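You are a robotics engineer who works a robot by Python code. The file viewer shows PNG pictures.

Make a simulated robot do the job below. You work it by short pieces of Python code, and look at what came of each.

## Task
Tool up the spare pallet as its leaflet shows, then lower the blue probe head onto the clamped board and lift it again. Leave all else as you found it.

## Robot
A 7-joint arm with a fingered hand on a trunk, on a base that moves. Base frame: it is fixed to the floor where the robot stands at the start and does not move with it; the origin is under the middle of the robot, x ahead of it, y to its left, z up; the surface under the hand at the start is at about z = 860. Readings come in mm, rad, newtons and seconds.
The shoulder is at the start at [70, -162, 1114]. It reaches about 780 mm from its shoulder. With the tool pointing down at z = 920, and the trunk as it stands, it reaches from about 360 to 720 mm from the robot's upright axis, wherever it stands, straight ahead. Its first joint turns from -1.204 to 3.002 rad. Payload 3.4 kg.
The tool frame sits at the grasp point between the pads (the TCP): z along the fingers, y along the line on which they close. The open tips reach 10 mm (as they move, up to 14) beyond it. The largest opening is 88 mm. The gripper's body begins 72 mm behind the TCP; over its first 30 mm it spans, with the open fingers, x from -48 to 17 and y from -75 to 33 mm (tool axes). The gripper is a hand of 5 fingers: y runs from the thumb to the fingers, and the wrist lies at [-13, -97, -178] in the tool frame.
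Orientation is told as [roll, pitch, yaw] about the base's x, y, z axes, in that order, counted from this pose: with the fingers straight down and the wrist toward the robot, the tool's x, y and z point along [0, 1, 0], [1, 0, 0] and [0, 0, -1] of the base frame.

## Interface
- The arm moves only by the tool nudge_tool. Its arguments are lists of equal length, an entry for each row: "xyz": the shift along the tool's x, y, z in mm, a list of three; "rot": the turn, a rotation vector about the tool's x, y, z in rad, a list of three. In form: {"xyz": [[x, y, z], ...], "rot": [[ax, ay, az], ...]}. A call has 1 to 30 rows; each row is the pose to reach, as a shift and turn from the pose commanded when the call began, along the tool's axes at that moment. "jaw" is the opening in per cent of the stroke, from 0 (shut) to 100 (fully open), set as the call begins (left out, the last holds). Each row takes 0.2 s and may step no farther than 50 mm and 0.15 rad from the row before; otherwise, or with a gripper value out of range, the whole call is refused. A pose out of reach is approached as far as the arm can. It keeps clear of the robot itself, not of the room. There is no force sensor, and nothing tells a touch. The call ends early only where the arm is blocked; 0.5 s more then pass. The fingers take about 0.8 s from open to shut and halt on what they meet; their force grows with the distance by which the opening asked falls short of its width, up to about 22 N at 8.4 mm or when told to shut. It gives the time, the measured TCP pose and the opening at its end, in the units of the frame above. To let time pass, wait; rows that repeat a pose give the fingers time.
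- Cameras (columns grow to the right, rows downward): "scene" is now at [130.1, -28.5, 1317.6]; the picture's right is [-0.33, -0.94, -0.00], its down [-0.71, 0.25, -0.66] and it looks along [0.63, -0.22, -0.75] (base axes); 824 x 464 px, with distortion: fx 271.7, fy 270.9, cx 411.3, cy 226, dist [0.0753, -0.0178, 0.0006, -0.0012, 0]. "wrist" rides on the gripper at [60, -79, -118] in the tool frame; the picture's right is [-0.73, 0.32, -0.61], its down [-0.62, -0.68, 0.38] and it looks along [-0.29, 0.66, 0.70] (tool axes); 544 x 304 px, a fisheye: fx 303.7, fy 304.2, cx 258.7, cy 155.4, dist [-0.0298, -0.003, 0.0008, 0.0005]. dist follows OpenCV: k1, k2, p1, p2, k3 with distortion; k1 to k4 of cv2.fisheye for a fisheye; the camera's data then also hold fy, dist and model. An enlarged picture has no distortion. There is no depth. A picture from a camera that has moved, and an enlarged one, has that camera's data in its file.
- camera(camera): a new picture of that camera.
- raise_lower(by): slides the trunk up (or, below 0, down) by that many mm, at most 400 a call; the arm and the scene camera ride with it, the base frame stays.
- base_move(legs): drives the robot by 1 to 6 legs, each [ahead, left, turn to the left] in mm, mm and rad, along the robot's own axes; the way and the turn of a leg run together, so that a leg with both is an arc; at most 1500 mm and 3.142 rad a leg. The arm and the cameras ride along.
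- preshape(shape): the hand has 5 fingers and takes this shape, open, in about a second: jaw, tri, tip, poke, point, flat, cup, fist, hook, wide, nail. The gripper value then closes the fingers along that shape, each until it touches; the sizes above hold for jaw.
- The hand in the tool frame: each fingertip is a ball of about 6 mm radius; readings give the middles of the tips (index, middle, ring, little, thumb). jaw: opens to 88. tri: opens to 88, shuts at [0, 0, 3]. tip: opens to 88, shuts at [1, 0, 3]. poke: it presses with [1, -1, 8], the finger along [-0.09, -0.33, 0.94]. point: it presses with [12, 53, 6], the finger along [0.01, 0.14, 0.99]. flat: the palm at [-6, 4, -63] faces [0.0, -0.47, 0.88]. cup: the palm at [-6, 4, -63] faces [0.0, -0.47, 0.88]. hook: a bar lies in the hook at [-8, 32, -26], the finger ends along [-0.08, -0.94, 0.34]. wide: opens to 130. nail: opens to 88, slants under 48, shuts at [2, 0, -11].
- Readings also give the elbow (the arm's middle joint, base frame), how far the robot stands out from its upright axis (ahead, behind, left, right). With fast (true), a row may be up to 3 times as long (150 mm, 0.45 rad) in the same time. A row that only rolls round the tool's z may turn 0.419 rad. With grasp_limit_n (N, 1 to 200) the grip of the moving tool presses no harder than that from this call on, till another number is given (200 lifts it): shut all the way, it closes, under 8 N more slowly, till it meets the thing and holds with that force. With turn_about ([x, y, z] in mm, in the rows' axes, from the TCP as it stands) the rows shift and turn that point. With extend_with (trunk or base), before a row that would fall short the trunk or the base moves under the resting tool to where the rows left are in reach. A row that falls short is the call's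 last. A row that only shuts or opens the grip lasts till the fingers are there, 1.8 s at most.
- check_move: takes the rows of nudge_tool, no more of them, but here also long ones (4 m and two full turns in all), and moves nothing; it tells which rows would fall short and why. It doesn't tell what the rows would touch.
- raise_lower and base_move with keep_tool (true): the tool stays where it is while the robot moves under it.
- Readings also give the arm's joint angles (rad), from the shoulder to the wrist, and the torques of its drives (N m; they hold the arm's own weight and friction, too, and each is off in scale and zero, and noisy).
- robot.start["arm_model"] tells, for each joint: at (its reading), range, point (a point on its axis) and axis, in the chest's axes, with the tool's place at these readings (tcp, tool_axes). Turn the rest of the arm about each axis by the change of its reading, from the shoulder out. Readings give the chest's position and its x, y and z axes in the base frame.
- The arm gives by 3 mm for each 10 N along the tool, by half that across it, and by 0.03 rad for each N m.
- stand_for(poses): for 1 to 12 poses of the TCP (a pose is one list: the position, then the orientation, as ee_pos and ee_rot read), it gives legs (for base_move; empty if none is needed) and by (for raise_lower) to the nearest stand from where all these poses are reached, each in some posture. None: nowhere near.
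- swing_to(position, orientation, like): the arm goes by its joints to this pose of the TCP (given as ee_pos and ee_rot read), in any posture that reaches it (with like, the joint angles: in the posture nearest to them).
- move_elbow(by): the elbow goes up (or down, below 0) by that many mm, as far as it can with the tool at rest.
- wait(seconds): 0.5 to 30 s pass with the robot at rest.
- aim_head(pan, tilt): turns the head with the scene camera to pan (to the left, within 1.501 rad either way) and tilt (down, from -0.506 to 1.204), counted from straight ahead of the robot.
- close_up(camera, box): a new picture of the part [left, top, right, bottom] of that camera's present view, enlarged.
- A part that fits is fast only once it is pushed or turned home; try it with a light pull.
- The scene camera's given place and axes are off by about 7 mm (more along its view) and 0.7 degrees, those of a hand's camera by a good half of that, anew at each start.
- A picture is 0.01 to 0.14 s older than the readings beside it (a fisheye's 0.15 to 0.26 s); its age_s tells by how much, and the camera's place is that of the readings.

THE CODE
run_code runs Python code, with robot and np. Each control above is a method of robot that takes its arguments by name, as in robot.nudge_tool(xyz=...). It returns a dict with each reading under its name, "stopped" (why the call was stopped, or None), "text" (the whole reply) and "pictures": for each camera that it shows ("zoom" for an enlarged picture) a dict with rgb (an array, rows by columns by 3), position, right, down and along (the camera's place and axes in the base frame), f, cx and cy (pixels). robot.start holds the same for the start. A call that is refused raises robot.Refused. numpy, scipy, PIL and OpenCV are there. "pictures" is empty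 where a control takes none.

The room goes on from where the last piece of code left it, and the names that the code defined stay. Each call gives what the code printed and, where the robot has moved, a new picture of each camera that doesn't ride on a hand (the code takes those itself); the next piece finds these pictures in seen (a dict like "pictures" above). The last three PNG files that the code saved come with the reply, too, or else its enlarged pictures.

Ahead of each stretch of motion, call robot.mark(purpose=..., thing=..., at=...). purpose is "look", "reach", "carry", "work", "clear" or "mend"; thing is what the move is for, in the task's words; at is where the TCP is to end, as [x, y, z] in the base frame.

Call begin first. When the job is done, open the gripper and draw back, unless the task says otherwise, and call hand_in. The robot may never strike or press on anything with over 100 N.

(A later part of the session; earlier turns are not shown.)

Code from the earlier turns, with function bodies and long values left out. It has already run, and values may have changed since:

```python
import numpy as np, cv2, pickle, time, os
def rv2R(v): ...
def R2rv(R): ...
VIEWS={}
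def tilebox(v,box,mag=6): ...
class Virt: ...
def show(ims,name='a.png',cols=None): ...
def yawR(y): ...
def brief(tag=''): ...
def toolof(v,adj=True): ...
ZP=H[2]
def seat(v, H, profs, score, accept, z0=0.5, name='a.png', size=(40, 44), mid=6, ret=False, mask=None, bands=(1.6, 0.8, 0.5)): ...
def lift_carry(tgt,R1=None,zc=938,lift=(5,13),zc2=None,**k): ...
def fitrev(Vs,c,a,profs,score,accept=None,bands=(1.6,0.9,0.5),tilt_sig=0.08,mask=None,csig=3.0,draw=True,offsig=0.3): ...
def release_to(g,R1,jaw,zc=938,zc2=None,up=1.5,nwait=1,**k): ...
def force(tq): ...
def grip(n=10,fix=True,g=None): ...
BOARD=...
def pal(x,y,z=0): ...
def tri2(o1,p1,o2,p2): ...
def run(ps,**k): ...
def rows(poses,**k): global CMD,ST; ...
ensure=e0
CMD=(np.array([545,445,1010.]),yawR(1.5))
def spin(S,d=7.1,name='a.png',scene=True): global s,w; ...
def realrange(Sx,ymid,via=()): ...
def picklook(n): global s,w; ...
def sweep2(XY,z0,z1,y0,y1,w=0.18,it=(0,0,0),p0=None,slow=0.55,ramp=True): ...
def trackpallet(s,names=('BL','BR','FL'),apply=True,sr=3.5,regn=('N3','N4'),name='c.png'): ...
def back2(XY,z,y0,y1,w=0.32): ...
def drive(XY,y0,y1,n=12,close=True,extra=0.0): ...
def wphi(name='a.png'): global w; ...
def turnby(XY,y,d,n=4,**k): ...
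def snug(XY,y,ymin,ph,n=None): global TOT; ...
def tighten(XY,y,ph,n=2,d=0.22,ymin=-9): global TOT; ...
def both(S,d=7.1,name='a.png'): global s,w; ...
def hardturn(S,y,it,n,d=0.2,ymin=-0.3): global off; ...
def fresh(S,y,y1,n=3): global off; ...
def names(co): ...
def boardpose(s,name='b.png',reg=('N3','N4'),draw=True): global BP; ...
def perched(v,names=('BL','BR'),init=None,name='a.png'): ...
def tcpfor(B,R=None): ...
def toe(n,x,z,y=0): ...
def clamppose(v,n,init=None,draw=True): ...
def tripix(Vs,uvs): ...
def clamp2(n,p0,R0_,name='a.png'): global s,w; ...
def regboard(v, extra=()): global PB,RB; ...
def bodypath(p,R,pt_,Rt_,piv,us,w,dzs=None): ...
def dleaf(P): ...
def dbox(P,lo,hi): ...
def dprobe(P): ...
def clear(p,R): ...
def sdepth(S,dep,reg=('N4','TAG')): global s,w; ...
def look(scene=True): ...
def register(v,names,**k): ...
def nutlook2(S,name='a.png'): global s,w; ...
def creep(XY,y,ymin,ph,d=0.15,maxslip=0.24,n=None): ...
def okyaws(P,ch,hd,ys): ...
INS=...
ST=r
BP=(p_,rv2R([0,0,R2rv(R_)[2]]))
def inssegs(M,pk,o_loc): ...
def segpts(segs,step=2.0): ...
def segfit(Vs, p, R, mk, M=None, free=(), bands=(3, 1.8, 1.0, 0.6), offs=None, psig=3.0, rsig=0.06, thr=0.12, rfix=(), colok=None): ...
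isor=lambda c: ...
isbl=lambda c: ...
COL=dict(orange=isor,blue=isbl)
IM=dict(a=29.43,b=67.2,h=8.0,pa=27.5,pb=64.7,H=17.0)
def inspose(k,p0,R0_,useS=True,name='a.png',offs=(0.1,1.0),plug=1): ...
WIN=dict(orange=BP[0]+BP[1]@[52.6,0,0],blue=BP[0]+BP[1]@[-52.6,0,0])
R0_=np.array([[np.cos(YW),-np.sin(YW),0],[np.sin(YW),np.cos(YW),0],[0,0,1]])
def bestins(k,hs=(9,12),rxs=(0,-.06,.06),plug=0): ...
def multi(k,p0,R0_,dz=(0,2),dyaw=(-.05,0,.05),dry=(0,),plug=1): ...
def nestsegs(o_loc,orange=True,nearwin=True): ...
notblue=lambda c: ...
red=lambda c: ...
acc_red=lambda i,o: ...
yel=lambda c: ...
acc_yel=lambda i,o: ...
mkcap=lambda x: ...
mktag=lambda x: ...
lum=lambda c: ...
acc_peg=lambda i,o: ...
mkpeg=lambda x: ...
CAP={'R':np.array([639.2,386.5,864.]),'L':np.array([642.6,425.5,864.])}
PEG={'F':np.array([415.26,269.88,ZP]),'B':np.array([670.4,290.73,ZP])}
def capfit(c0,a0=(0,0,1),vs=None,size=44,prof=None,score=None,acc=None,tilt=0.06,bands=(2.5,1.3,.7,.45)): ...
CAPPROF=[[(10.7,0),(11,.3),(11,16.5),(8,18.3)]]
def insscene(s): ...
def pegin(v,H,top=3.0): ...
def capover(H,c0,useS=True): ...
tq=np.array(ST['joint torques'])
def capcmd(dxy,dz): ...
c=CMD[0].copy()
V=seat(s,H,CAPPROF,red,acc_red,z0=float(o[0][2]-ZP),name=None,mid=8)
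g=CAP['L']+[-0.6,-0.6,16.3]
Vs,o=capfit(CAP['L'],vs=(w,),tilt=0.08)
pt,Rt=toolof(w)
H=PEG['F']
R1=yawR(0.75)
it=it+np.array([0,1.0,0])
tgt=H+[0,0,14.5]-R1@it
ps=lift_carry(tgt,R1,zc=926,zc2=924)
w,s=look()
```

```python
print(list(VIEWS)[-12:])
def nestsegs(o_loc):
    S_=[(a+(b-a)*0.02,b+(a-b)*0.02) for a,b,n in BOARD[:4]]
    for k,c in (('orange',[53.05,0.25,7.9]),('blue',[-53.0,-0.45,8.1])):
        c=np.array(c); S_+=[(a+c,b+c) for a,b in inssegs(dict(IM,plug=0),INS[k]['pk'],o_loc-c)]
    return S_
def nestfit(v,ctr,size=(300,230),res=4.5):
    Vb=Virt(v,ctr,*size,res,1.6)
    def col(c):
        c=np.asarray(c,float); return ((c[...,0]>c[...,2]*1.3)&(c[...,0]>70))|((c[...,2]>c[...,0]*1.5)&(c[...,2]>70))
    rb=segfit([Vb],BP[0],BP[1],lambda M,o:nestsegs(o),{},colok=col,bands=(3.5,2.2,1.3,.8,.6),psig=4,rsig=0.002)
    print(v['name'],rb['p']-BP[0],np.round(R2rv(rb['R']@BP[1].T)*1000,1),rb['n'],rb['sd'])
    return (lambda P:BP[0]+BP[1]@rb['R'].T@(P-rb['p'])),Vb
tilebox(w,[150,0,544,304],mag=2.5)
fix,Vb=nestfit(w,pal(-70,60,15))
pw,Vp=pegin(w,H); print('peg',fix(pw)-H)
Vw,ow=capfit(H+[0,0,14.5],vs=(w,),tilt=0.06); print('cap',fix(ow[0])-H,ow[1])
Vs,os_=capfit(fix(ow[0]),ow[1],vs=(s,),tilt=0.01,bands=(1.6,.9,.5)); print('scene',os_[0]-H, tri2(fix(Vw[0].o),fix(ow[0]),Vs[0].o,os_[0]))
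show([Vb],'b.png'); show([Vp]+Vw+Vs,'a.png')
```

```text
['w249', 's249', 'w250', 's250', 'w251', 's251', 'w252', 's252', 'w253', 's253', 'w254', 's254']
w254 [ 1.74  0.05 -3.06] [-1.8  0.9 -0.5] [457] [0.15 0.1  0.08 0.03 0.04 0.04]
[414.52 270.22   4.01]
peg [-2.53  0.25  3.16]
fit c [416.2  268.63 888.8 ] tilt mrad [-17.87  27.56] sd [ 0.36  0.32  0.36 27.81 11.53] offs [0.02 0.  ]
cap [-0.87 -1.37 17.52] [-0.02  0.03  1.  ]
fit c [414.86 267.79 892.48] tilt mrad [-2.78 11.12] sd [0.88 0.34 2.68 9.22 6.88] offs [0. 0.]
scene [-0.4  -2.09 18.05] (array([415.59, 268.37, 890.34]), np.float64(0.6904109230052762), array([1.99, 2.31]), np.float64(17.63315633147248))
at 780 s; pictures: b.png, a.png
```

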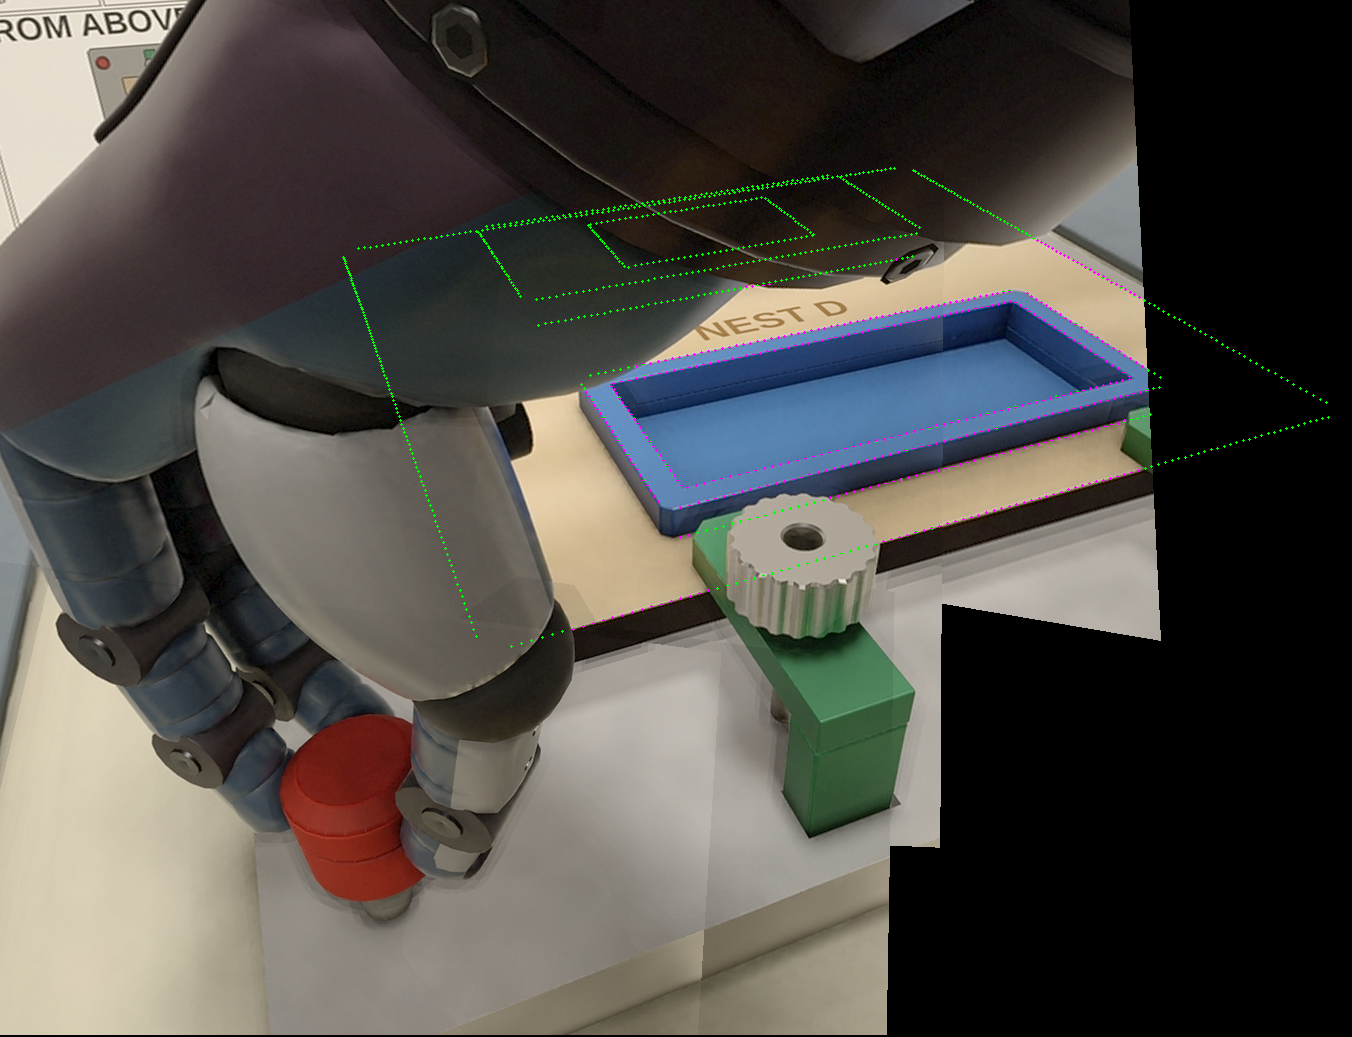

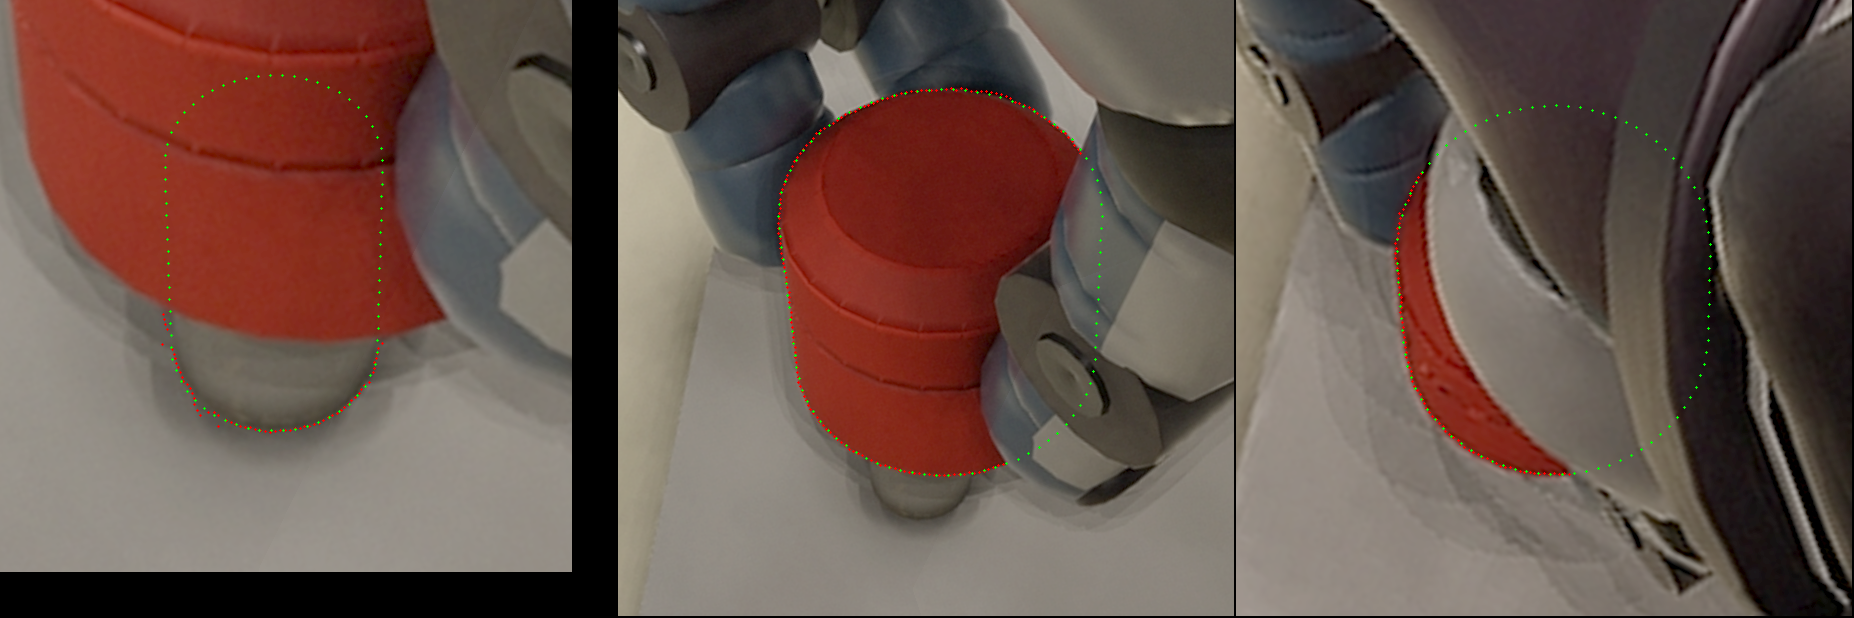

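```python
cw=fix(ow[0]); pt,Rt=toolof(w); print('it now',Rt.T@(ow[0]-pt))
for n in ('w250','w251','w252','w248'):
    v=VIEWS[n]
    f2,Vb=nestfit(v,pal(80,60,15),size=(260,200))
    c0=PEG['B']+([1.5,0,14.3] if n=='w248' else [0,0,.6])
    V=Virt(v,c0+[0,0,6],44,44,14,1.6); o=fitrev([V],c0,np.array([0,0,1.]),CAPPROF,red,acc_red,bands=(2.5,1.3,.7,.45),tilt_sig=.03)
    e=f2(o[0])-c0; d=(c0-f2(V.o)); d/=np.linalg.norm(d); print(n,e,'along',e@d)
```

```text
it now [ 0.9  -0.94 14.95]
w250 [-0.83 -0.46 -0.14] [-0. -0. -0.] [27] [1.88 1.81 3.04 0.1  0.1  0.09]
fit c [669.25 289.93 875.  ] tilt mrad [-9.5   4.96] sd [ 0.36  0.31  0.35 21.44  9.57] offs [0.02 0.02]
w250 [-0.33 -0.34  0.1 ] along -0.18094684017555487
w251 [-0.5   0.54 -0.49] [ 0.1 -0.  -0.2] [28] [1.92 1.82 3.   0.1  0.1  0.09]
fit c [669.77 290.94 874.54] tilt mrad [-12.82   9.59] sd [ 0.37  0.31  0.35 21.05  9.46] offs [0.01 0.02]
w251 [-0.16 -0.31 -0.01] along -0.006697370422825116
w252 [ 0.64 -0.05  0.44] [ 0.  -0.  -0.1] [27] [1.87 1.85 3.02 0.1  0.1  0.09]
fit c [670.75 290.39 875.39] tilt mrad [-5.96  5.27] sd [ 0.37  0.31  0.35 21.11  9.87] offs [0.01 0.  ]
w252 [-0.29 -0.28 -0.1 ] along -0.019729143165138414
w248 [-0.08 -1.54 -1.88] [-0.5  1.8 -1. ] [258] [0.06 0.13 0.16 0.05 0.07 0.03]
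fit c [671.54 289.76 888.41] tilt mrad [ 3.32 25.8 ] sd [ 0.37  0.31  0.41 22.67  9.97] offs [0.02 0.01]
w248 [-0.42  0.69  1.84] along -1.8742152450271243
at 780 s; pictures: none, as the robot has not moved
```

```python
tq=np.array(ST['joint torques'])
R1=rv2R([0.016,0,0])@CMD[1]; base=CMD[0]+CMD[1]@it
dd=[-0.3,1.8]
rows([capcmd(dd,z) for z in (-2.5,-4.5,-6,-8,-10,-12)]); brief('on'); print(force(tq))
w,s=look(); register(s,[])
Vs,o=capfit(H+[0,0,4],tilt=0.06); print(o[0]-H,o[1]); pt,Rt=toolof(w); print(Rt.T@(o[0]-pt))
V=seat(s,H,CAPPROF,red,acc_red,z0=4,name=None,mid=8); show(Vs+[V],'a.png')
```

```text
on t 781.7 pos [416.7 271.5 891.9] rot [0.007, -0.009, 0.749] err [0.45 1.16 1.11] rerr [-4.74 -1.81 -0.98] w 11.4 
[-0.86  1.21 -0.68]
fit c [415.47 270.08 877.27] tilt mrad [-19.2    8.88] sd [ 0.15  0.12  0.34 16.99  7.32] offs [ 0.01 -0.01 -0.11  0.19]
[0.21 0.2  2.84] [-0.02  0.01  1.  ]
[ 0.7  -0.92 14.79]
s255 height over H 3.64  sideways -0.19
at 782 s; pictures: scene, a.png
```

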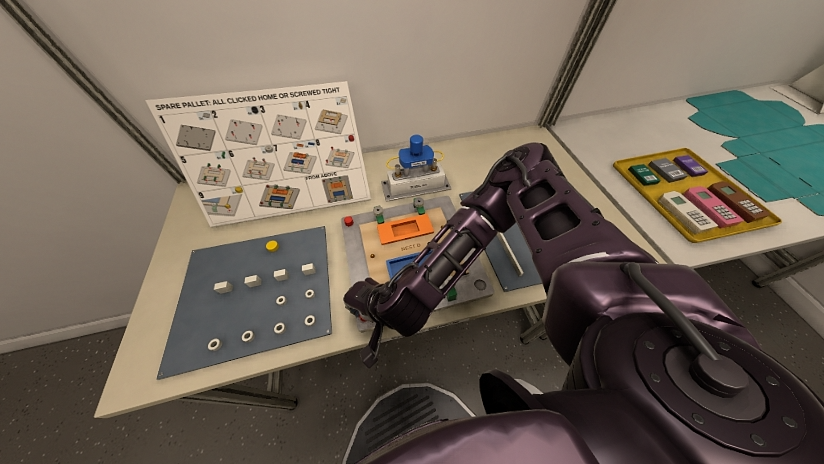

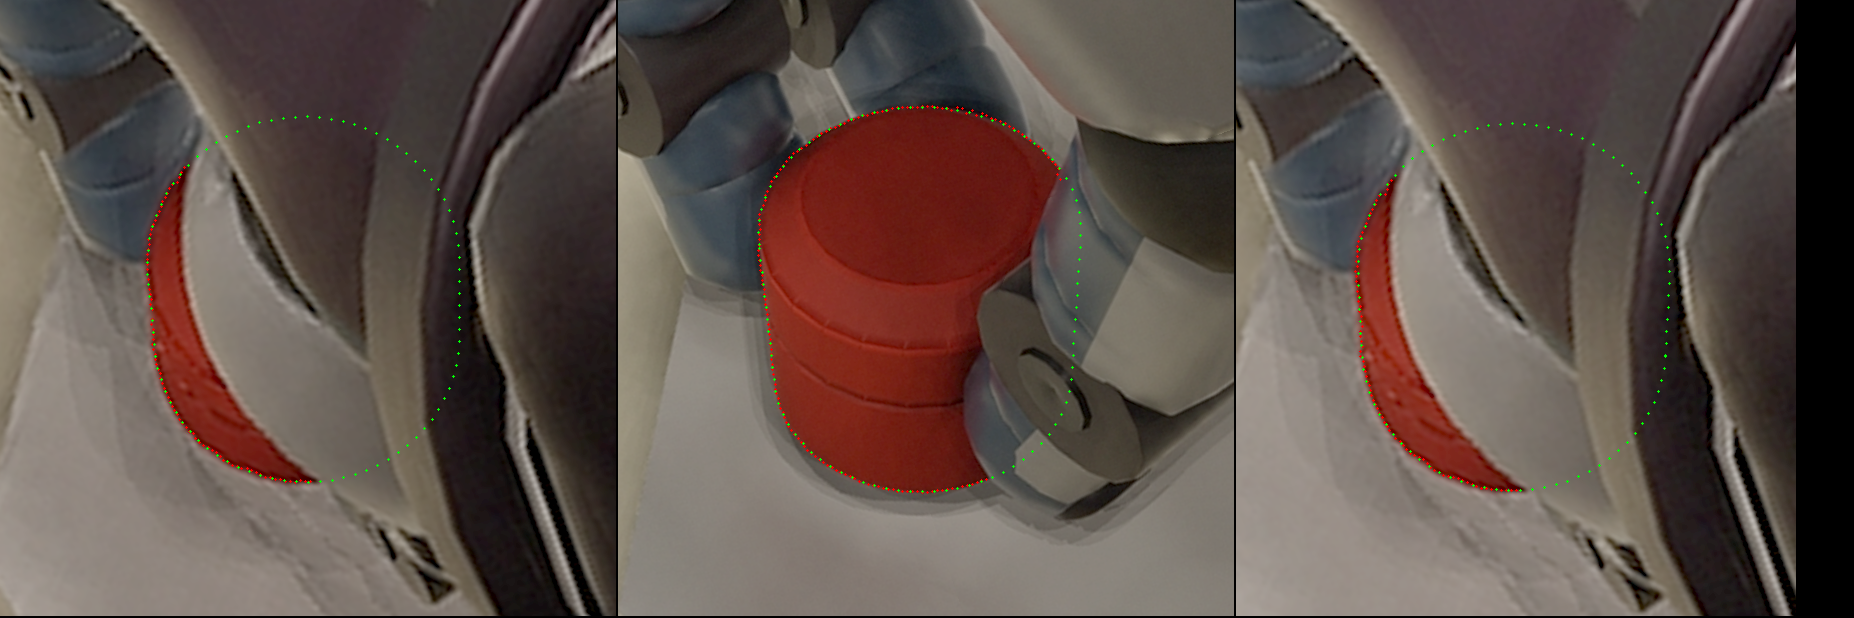

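```python
robot.mark(purpose='work',thing='press the second red cap home',at=[416.3,270.4,888])
c=CMD[0].copy()
rows([(c+[0,0,-z],CMD[1]) for z in (2,4.5,7,9.5,12,13.5)],grasp_limit_n=22,jaw=0); brief('push'); print(force(tq),ST['fingertips'])
w,s=look(); register(s,[])
V1=seat(s,H,CAPPROF,red,acc_red,z0=.7,name=None,mid=8)
Vs,o=capfit(H+[0,0,0.6],vs=(w,),tilt=0.06); pt,Rt=toolof(w); print(Rt.T@(o[0]-pt))
robot.mark(purpose='work',thing='light pull on the second red cap',at=[416.3,270.4,890])
rows([(c+[0,0,z],CMD[1]) for z in (-8,-3,0.5)]); brief('pull'); print(force(tq),ST['fingertips'])
w,s=look(); register(s,[])
V2=seat(s,H,CAPPROF,red,acc_red,z0=1.2,name=None,mid=8)
Vs2,o=capfit(H+[0,0,1],vs=(w,),tilt=0.06); pt,Rt=toolof(w); print(Rt.T@(o[0]-pt))
V3=seat(s,PEG['B'],CAPPROF,red,acc_red,z0=.6,name=None,mid=8)
show([V1,V2,V3]+Vs+Vs2,'a.png',cols=3)
```

```text
push t 783.4 pos [418.  270.5 885.4] rot [0.011, -0.02, 0.747] err [1.75 0.16 8.11] rerr [ 5.67 -7.14 -2.95] w 9.8 
[ -4.35   2.28 -19.68] [[7.3, 9.5, 3.6], [-3.9, 9.9, 3.2], [-21.2, -3.5, -54.9], [-30.3, -3.5, -59.8], [-5.0, -15.8, 1.6]]
s256 height over H 0.91  sideways 0.19
fit c [415.56 269.26 875.01] tilt mrad [-14.39  -2.2 ] sd [ 0.32  0.31  0.32 26.48 10.78] offs [0.01 0.01]
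[ 1.5  -3.17 11.39]
pull t 784.4 pos [417.9 272.2 890.5] rot [0.011, -0.012, 0.748] err [ 1.65  1.86 -0.79] rerr [ 0.23 -1.28 -1.94] w 9.1 
[-3.19 -2.31  3.79] [[6.7, 9.8, 3.3], [-4.0, 9.6, 3.2], [-21.2, -3.5, -54.9], [-30.3, -3.5, -59.8], [-5.7, -15.2, 2.1]]
s257 height over H 3.44  sideways 0.08
fit c [416.06 269.94 878.13] tilt mrad [ 5.55 20.95] sd [ 0.33  0.31  0.31 25.66 10.71] offs [ 0.01 -0.01]
[ 0.51 -2.44 12.85]
s257 height over H 0.65  sideways 0.08
at 784 s; pictures: scene, a.png
```

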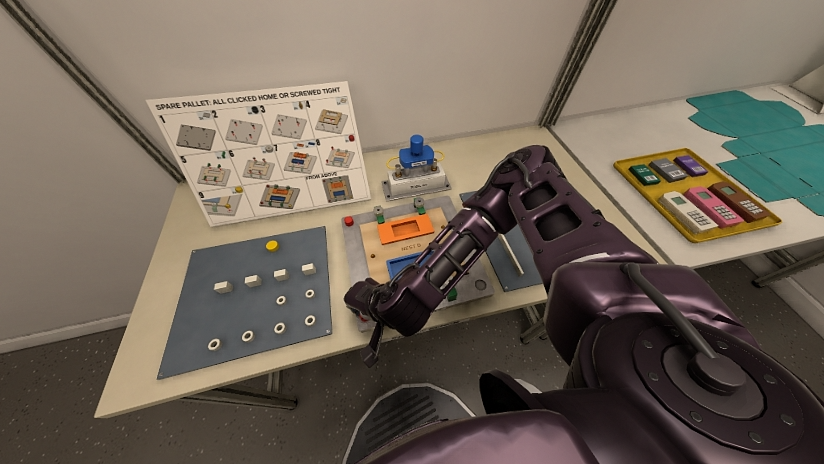

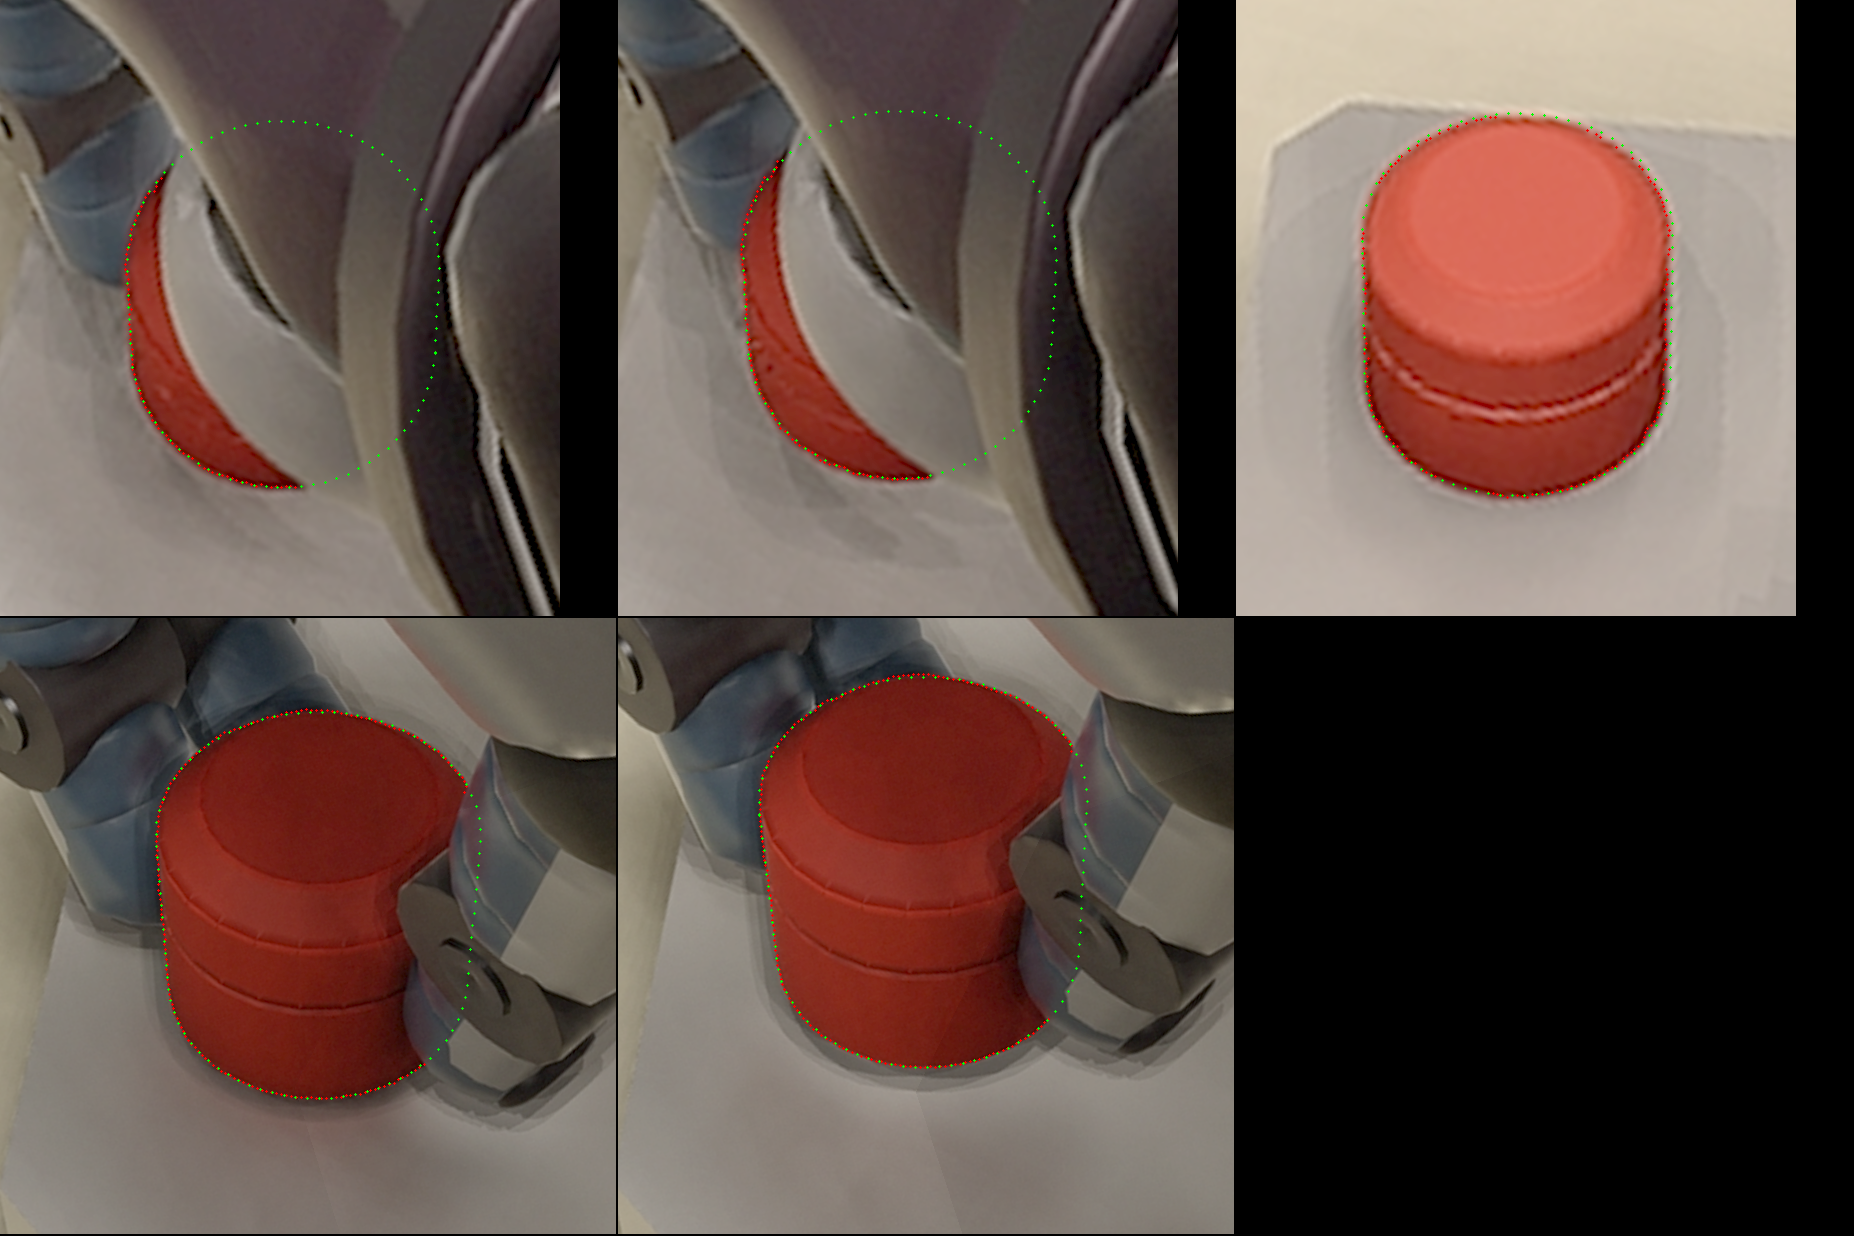

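```python
robot.mark(purpose='work',thing='press the second red cap home',at=[415.9,270.5,904])
c=CMD[0].copy(); R1=yawR(0.75); g=H-R1@[-0.5,-0.8,0]+[-0.5,-0.4,0]; g[2]=0
rows([(c+[0,0,-1.5],CMD[1]),(c+[0,0,-1],CMD[1]),(c+[0,0,8],CMD[1]),(g+[0,0,909],R1)],jaw=36,grasp_limit_n=10); brief('up')
rows([CMD],jaw=0); tq=np.array(ST['joint torques']); print(ST['fingertips'])
w,s=look(); register(s,[])
Vs,o=capfit(H+[0,0,1],vs=(w,),tilt=0.02); pt,Rt=toolof(w); print(Rt.T@(o[0]-pt))
V1=seat(s,H,CAPPROF,red,acc_red,z0=1,name=None,mid=8); show([V1]+Vs,'a.png')
```

```text
up t 786.3 pos [415.8 271.3 909.5] rot [-0.001, 0.0, 0.749] err [0.8  0.91 0.5 ] rerr [-0.73 -0.68 -1.  ] w 30.6 
[[7.3, -0.5, 3.5], [-7.4, 2.2, 3.0], [-20.6, -5.4, -47.8], [-29.8, -7.4, -53.3], [-1.1, -3.9, 1.8]]
fit c [415.82 270.15 874.63] tilt mrad [ 4.67 -2.27] sd [ 0.35  0.3   0.46 16.25  5.87] offs [0. 0.]
[-0.22 -0.97 33.97]
s258 height over H 1.36  sideways 0.23
at 788 s; pictures: scene, a.png
```

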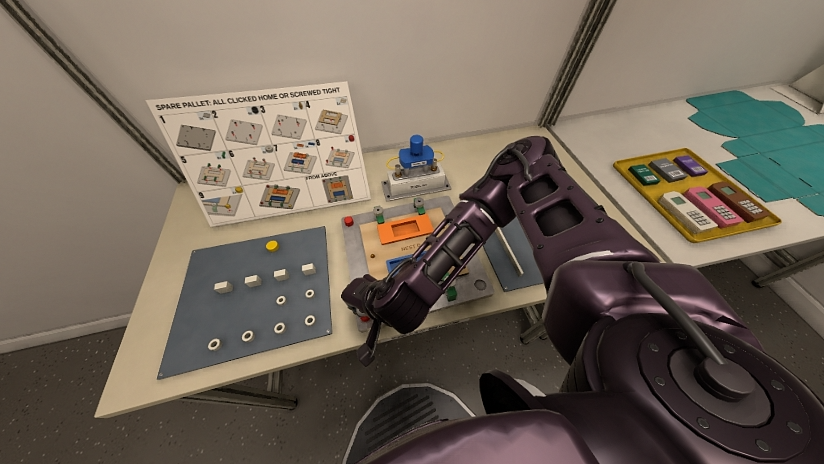

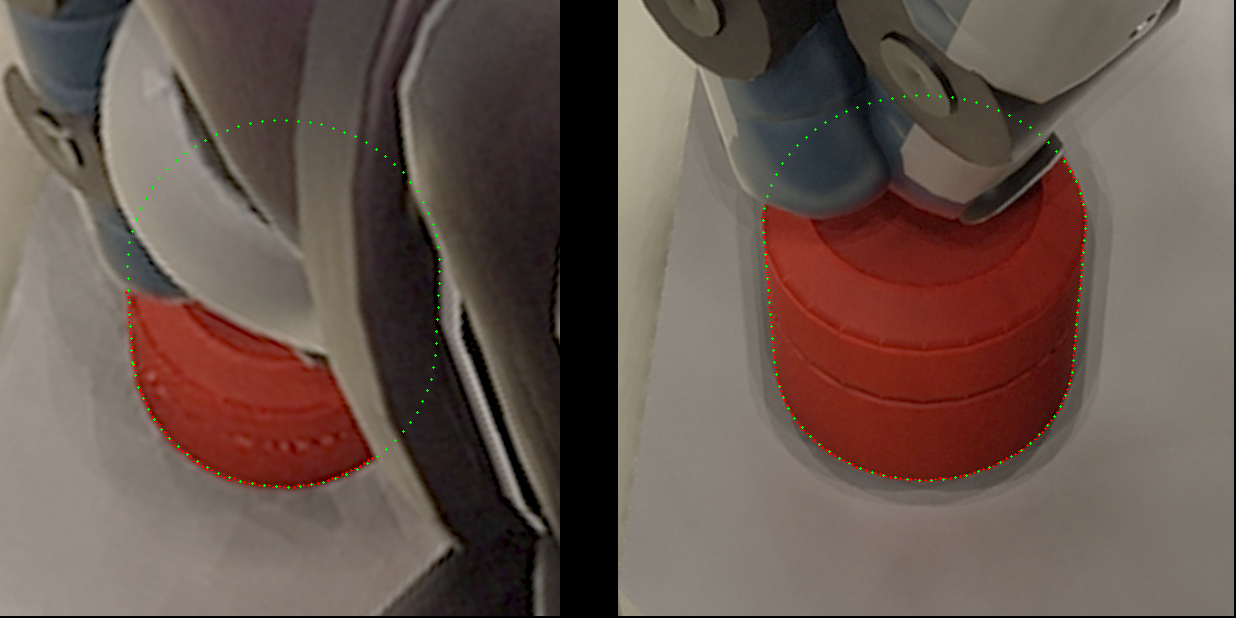

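```python
c=CMD[0].copy(); c[2]=0
rows([(c+[0,0,z],CMD[1]) for z in (905,902,899,896,893.5,892)]); brief('press'); print(force(tq),ST['fingertips'])
w,s=look(); register(s,[])
Vs,o=capfit(H+[0,0,1],vs=(w,),tilt=0.02); pt,Rt=toolof(w); print(Rt.T@(o[0]-pt))
V1=seat(s,H,CAPPROF,red,acc_red,z0=.6,name=None,mid=8); V3=seat(s,PEG['B'],CAPPROF,red,acc_red,z0=.6,name=None,mid=8); show([V1]+Vs+[V3],'a.png')
```

```text
press t 790.0 pos [414.8 272.1 906.1] rot [-0.002, -0.013, 0.751] err [-0.2   1.71 14.1 ] rerr [  7.4  -10.87   0.99] w 0.0 
[  0.98   4.13 -32.85] [[8.7, 0.8, 3.3], [-7.1, 2.6, 3.2], [-21.5, -3.5, -51.3], [-31.2, -4.7, -57.4], [-1.3, -0.8, 1.0]]
fit c [415.75 269.65 872.68] tilt mrad [ 4.84 -1.44] sd [ 0.36  0.31  0.49 16.66  6.62] offs [0.01 0.02]
[-2.02 -0.6  31.34]
s259 height over H 0.82  sideways 0.08
s259 height over H 0.66  sideways -0.11
at 790 s; pictures: scene, a.png
```

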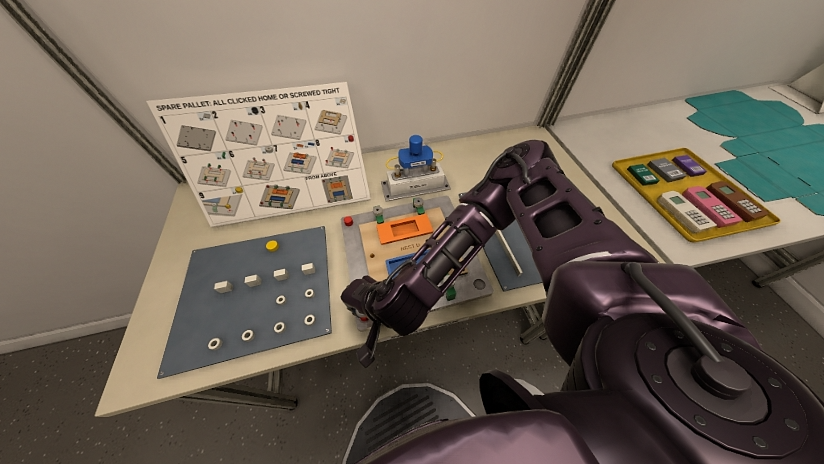

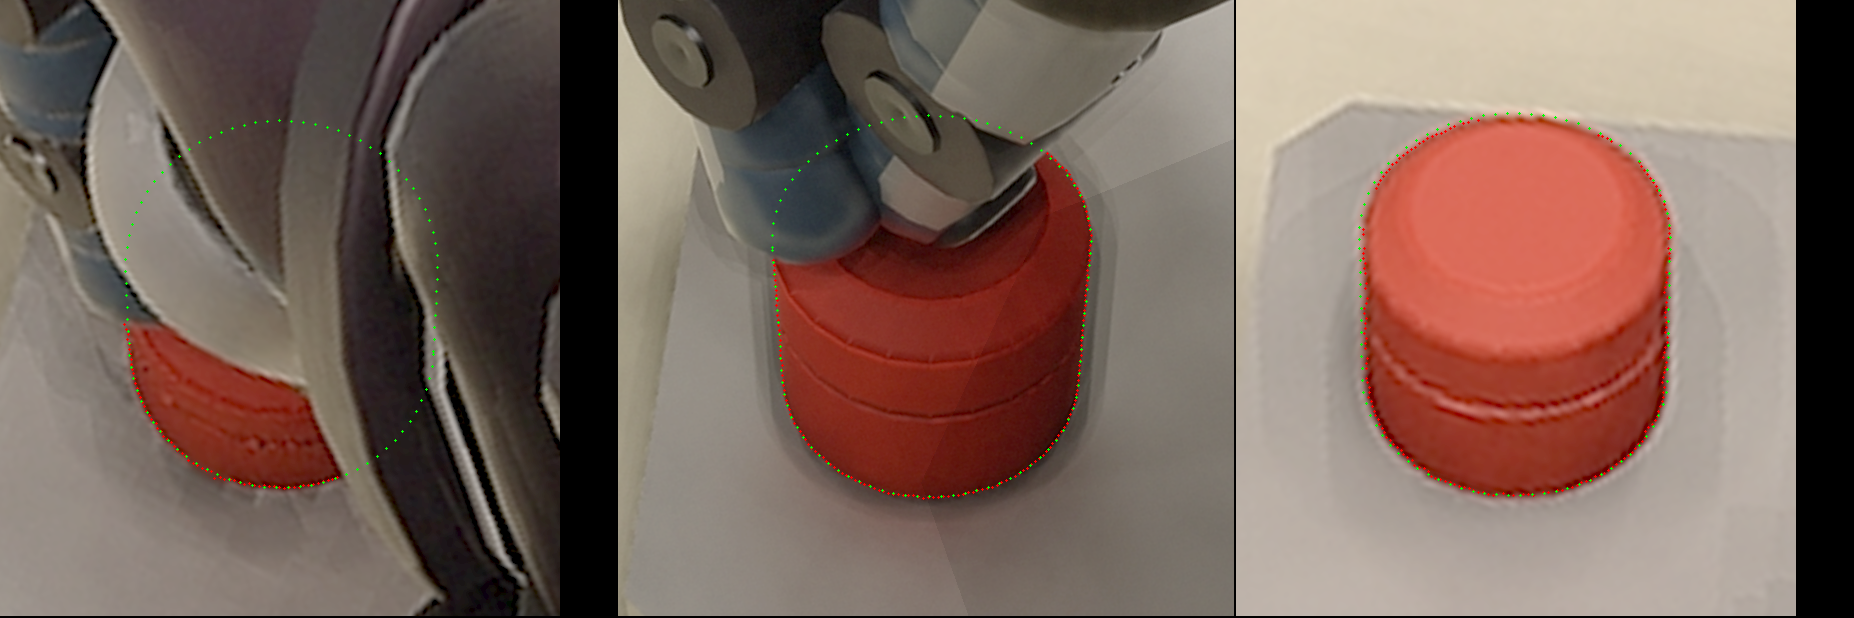

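```python
robot.mark(purpose='work',thing='light pull on the second red cap',at=[415.5,270,891])
c=CMD[0].copy(); c[2]=0
rows([(c+[0,0,z],CMD[1]) for z in (900,907.5)])
g=H-CMD[1]@[0.7,-0.5,0]+[-0.5,-0.5,0]; g[2]=0
rows([(g+[0,0,z],CMD[1]) for z in (907.5,907,901,894,890)],jaw=38); brief('down')
grip(16,fix=False); tq=np.array(ST['joint torques'])
w,s=look(); register(s,[]); V1=seat(s,H,CAPPROF,red,acc_red,z0=.8,name=None,mid=8)
Vs,o=capfit(H+[0,0,.6],vs=(w,),tilt=0.02); pt,Rt=toolof(w); print(Rt.T@(o[0]-pt))
rows([(g+[0,0,z],CMD[1]) for z in (892.5,894.5)]); brief('pull'); print(force(tq))
w,s=look(); register(s,[]); V2=seat(s,H,CAPPROF,red,acc_red,z0=1.5,name=None,mid=8)
Vs2,o=capfit(H+[0,0,1],vs=(w,),tilt=0.02); pt,Rt=toolof(w); print(Rt.T@(o[0]-pt))
show([V1,V2]+Vs+Vs2,'a.png',cols=2)
```

```text
down t 792.5 pos [415.  269.9 891.2] rot [-0.002, -0.001, 0.749] err [-0.6   0.69  1.2 ] rerr [-0.78 -2.09 -1.  ] w 32.8 
grip t 793.8 pos [414.9 270.4 891. ] rot [-0.001, 0.0, 0.747] err [-0.7   1.19  1.  ] rerr [-0.73 -0.68 -3.  ] w 12.0 
[[9.2, 11.9, 3.5], [-8.5, 11.5, 2.6], [-21.2, -6.1, -48.4], [-30.3, -6.3, -53.1], [0.0, -15.0, 2.8]]
s260 height over H 0.34  sideways 0.28
fit c [414.55 269.   875.18] tilt mrad [-3.25  0.27] sd [ 0.34  0.31  0.34 16.59  8.16] offs [0.01 0.01]
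[ 0.8  -0.97 15.49]
pull t 794.8 pos [416.3 269.9 892.4] rot [-0.001, 0.0, 0.747] err [ 0.7   0.69 -2.1 ] rerr [-0.73 -0.68 -3.  ] w 8.7 
[1.56 2.11 5.97]
s261 height over H 0.63  sideways 0.20
fit c [416.06 270.85 874.5 ] tilt mrad [-3.28  3.68] sd [ 0.36  0.32  0.37 16.89  8.23] offs [-0.    0.01]
[ 0.65 -0.4  16.55]
at 795 s; pictures: scene, a.png
```

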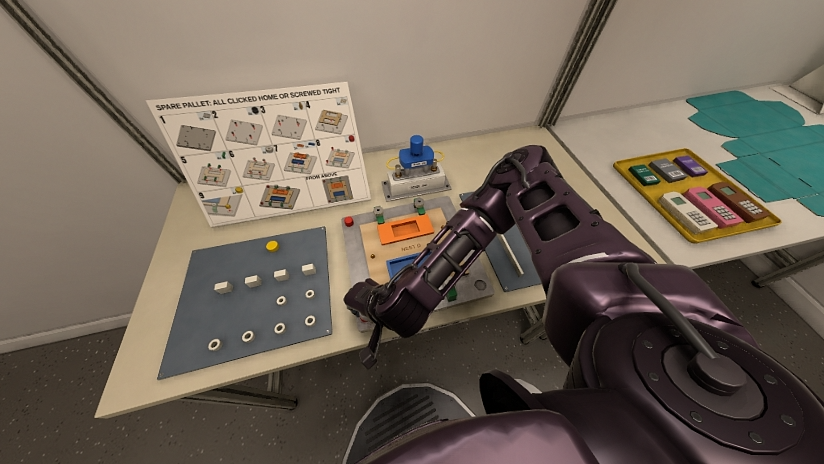

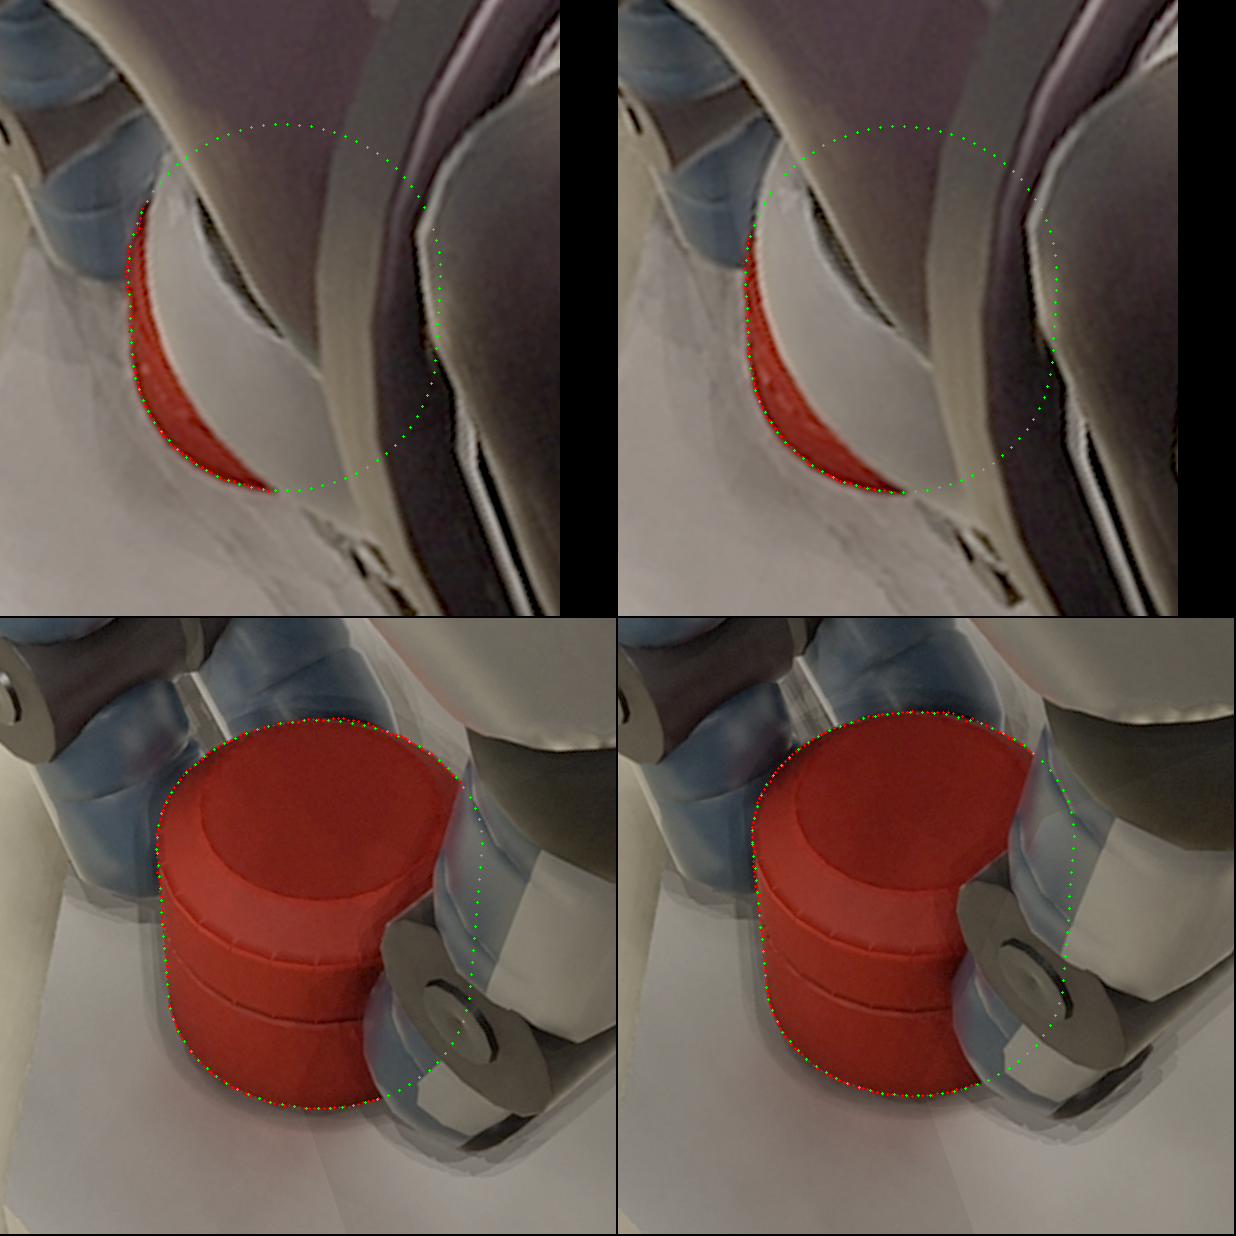

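```python
z=robot.close_up(camera='scene',box=[255,125,365,187]); from PIL import Image
Image.fromarray(z['pictures']['zoom']['rgb']).save('a.png')
z=robot.close_up(camera='scene',box=[190,170,310,226]); Image.fromarray(z['pictures']['zoom']['rgb']).save('b.png')
z=robot.close_up(camera='scene',box=[200,100,350,160]); Image.fromarray(z['pictures']['zoom']['rgb']).save('c.png')
```

```text
at 795 s; pictures: a.png, b.png, c.png
```

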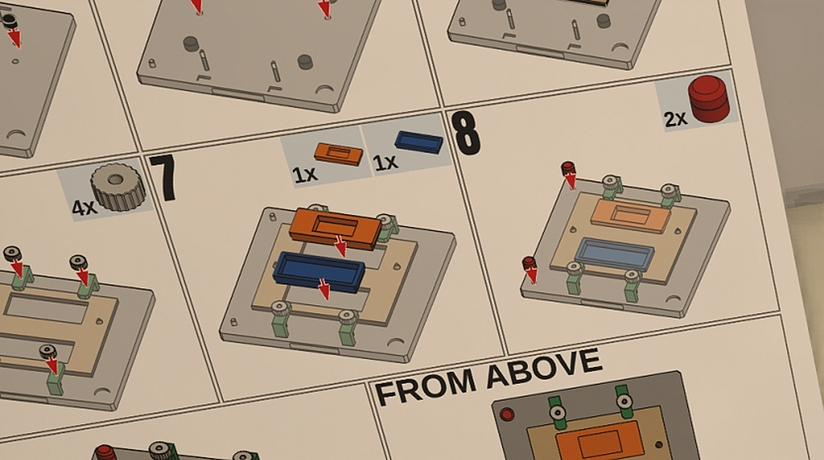

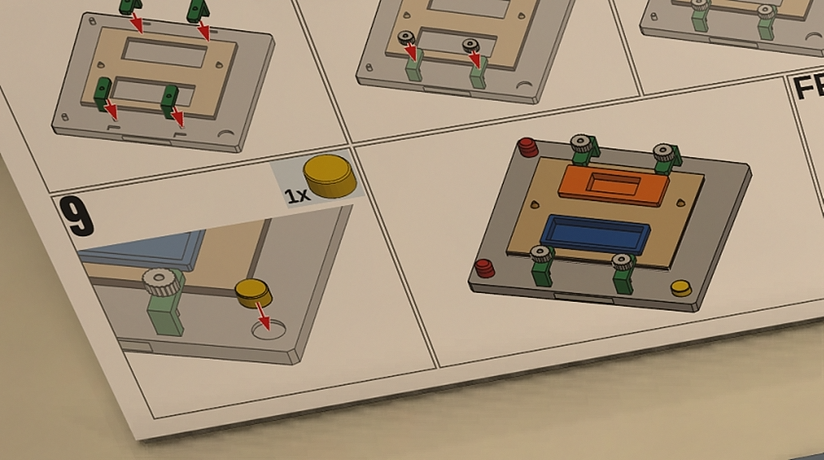

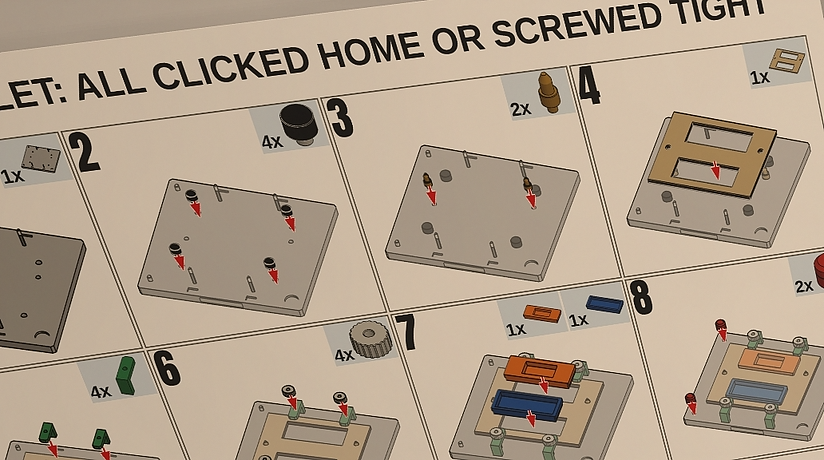

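```python
def nestfit2(v,segs,ctr,size=(300,240),res=4.5,psig=3):
    Vb=Virt(v,ctr,*size,res,1.6)
    def col(c):
        c=np.asarray(c,float); return ((c[...,0]>c[...,2]*1.25)&(c[...,0]>60))
    rb=segfit([Vb],BP[0],BP[1],lambda M,o:segs(o),{},colok=col,bands=(3.,1.8,1.1,.7,.5),psig=psig,rsig=0.002)
    print(v['name'],rb['p']-BP[0],np.round(R2rv(rb['R']@BP[1].T)*1000,1),rb['n'],rb['sd'])
    return rb,Vb
outer=[(a+(b-a)*0.02,b+(a-b)*0.02) for a,b,n in BOARD[:4]]
def s_or(o):
    c=np.array([53.05,0.25,7.9]); return outer+[(a+c,b+c) for a,b in inssegs(dict(IM,plug=0),INS['orange']['pk'],o-c)]
def s_win(o): return outer+[(a,b) for a,b,n in BOARD[8:12]]
out=[]
for k,n,sg in (('blue','w244',s_or),('blue','w245',s_or),('orange','w236',s_win),('orange','w237',s_win)):
    v=VIEWS[n]; rb,Vb=nestfit2(v,sg,WIN[k]+R0_@[0,20,0]); out.append(Vb)
    p0=rb['p']+rb['R']@(R0_.T@(WIN[k]-BP[0])+[0,0,8]); V=Virt(v,p0-[0,0,4],170,125,5,1.6)
    r=segfit([V],p0,rb['R'],lambda M,o:inssegs(M,INS[k]['pk'],o),dict(IM,plug=0),colok=COL[k],bands=(2,1.3,.8,.5))
    print('   ',k,rb['R'].T@(r['p']-p0)+[0,0,8],np.round(R2rv(rb['R'].T@r['R'])*1000,1),r['n'],r['sd'])
ims=[cv2.resize(V.im,None,fx=.68,fy=.68,interpolation=cv2.INTER_AREA) for V in out]
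Image.fromarray(np.vstack([np.hstack(ims[:2]),np.hstack(ims[2:])]).astype(np.uint8)).save('a.png')
```

```text
w244 [ 0.13  0.07 -0.19] [-0.8 -0.9  0.2] [441] [0.04 0.04 0.05 0.04 0.03 0.02]
    blue [-0.54 -0.55  8.92] [4.2 3.7 5.9] [216] [0.11 0.06 0.17 0.17 0.17 0.1 ]
w245 [-0.13 -0.33  0.7 ] [ 0.3 -2.9 -0.8] [447] [0.04 0.04 0.04 0.03 0.03 0.02]
    blue [-0.51 -0.34  8.17] [ 0.8 -1.   2.5] [232] [0.12 0.05 0.16 0.15 0.17 0.09]
w236 [ 0.09  0.07 -0.29] [0.5 0.7 0.4] [197] [0.04 0.07 0.14 0.04 0.08 0.03]
    orange [-0.05 -0.02  7.  ] [ -0.6 -14.1   0.1] [149] [0.21 0.15 0.41 0.52 0.28 0.21]
w237 [-0.01  0.04 -0.05] [-1.1  0.5 -0.3] [178] [0.04 0.07 0.12 0.04 0.07 0.03]
    orange [-0.01  0.33  8.37] [12.5  7.5  5.9] [175] [0.17 0.14 0.26 0.47 0.27 0.24]
at 795 s; pictures: a.png
```

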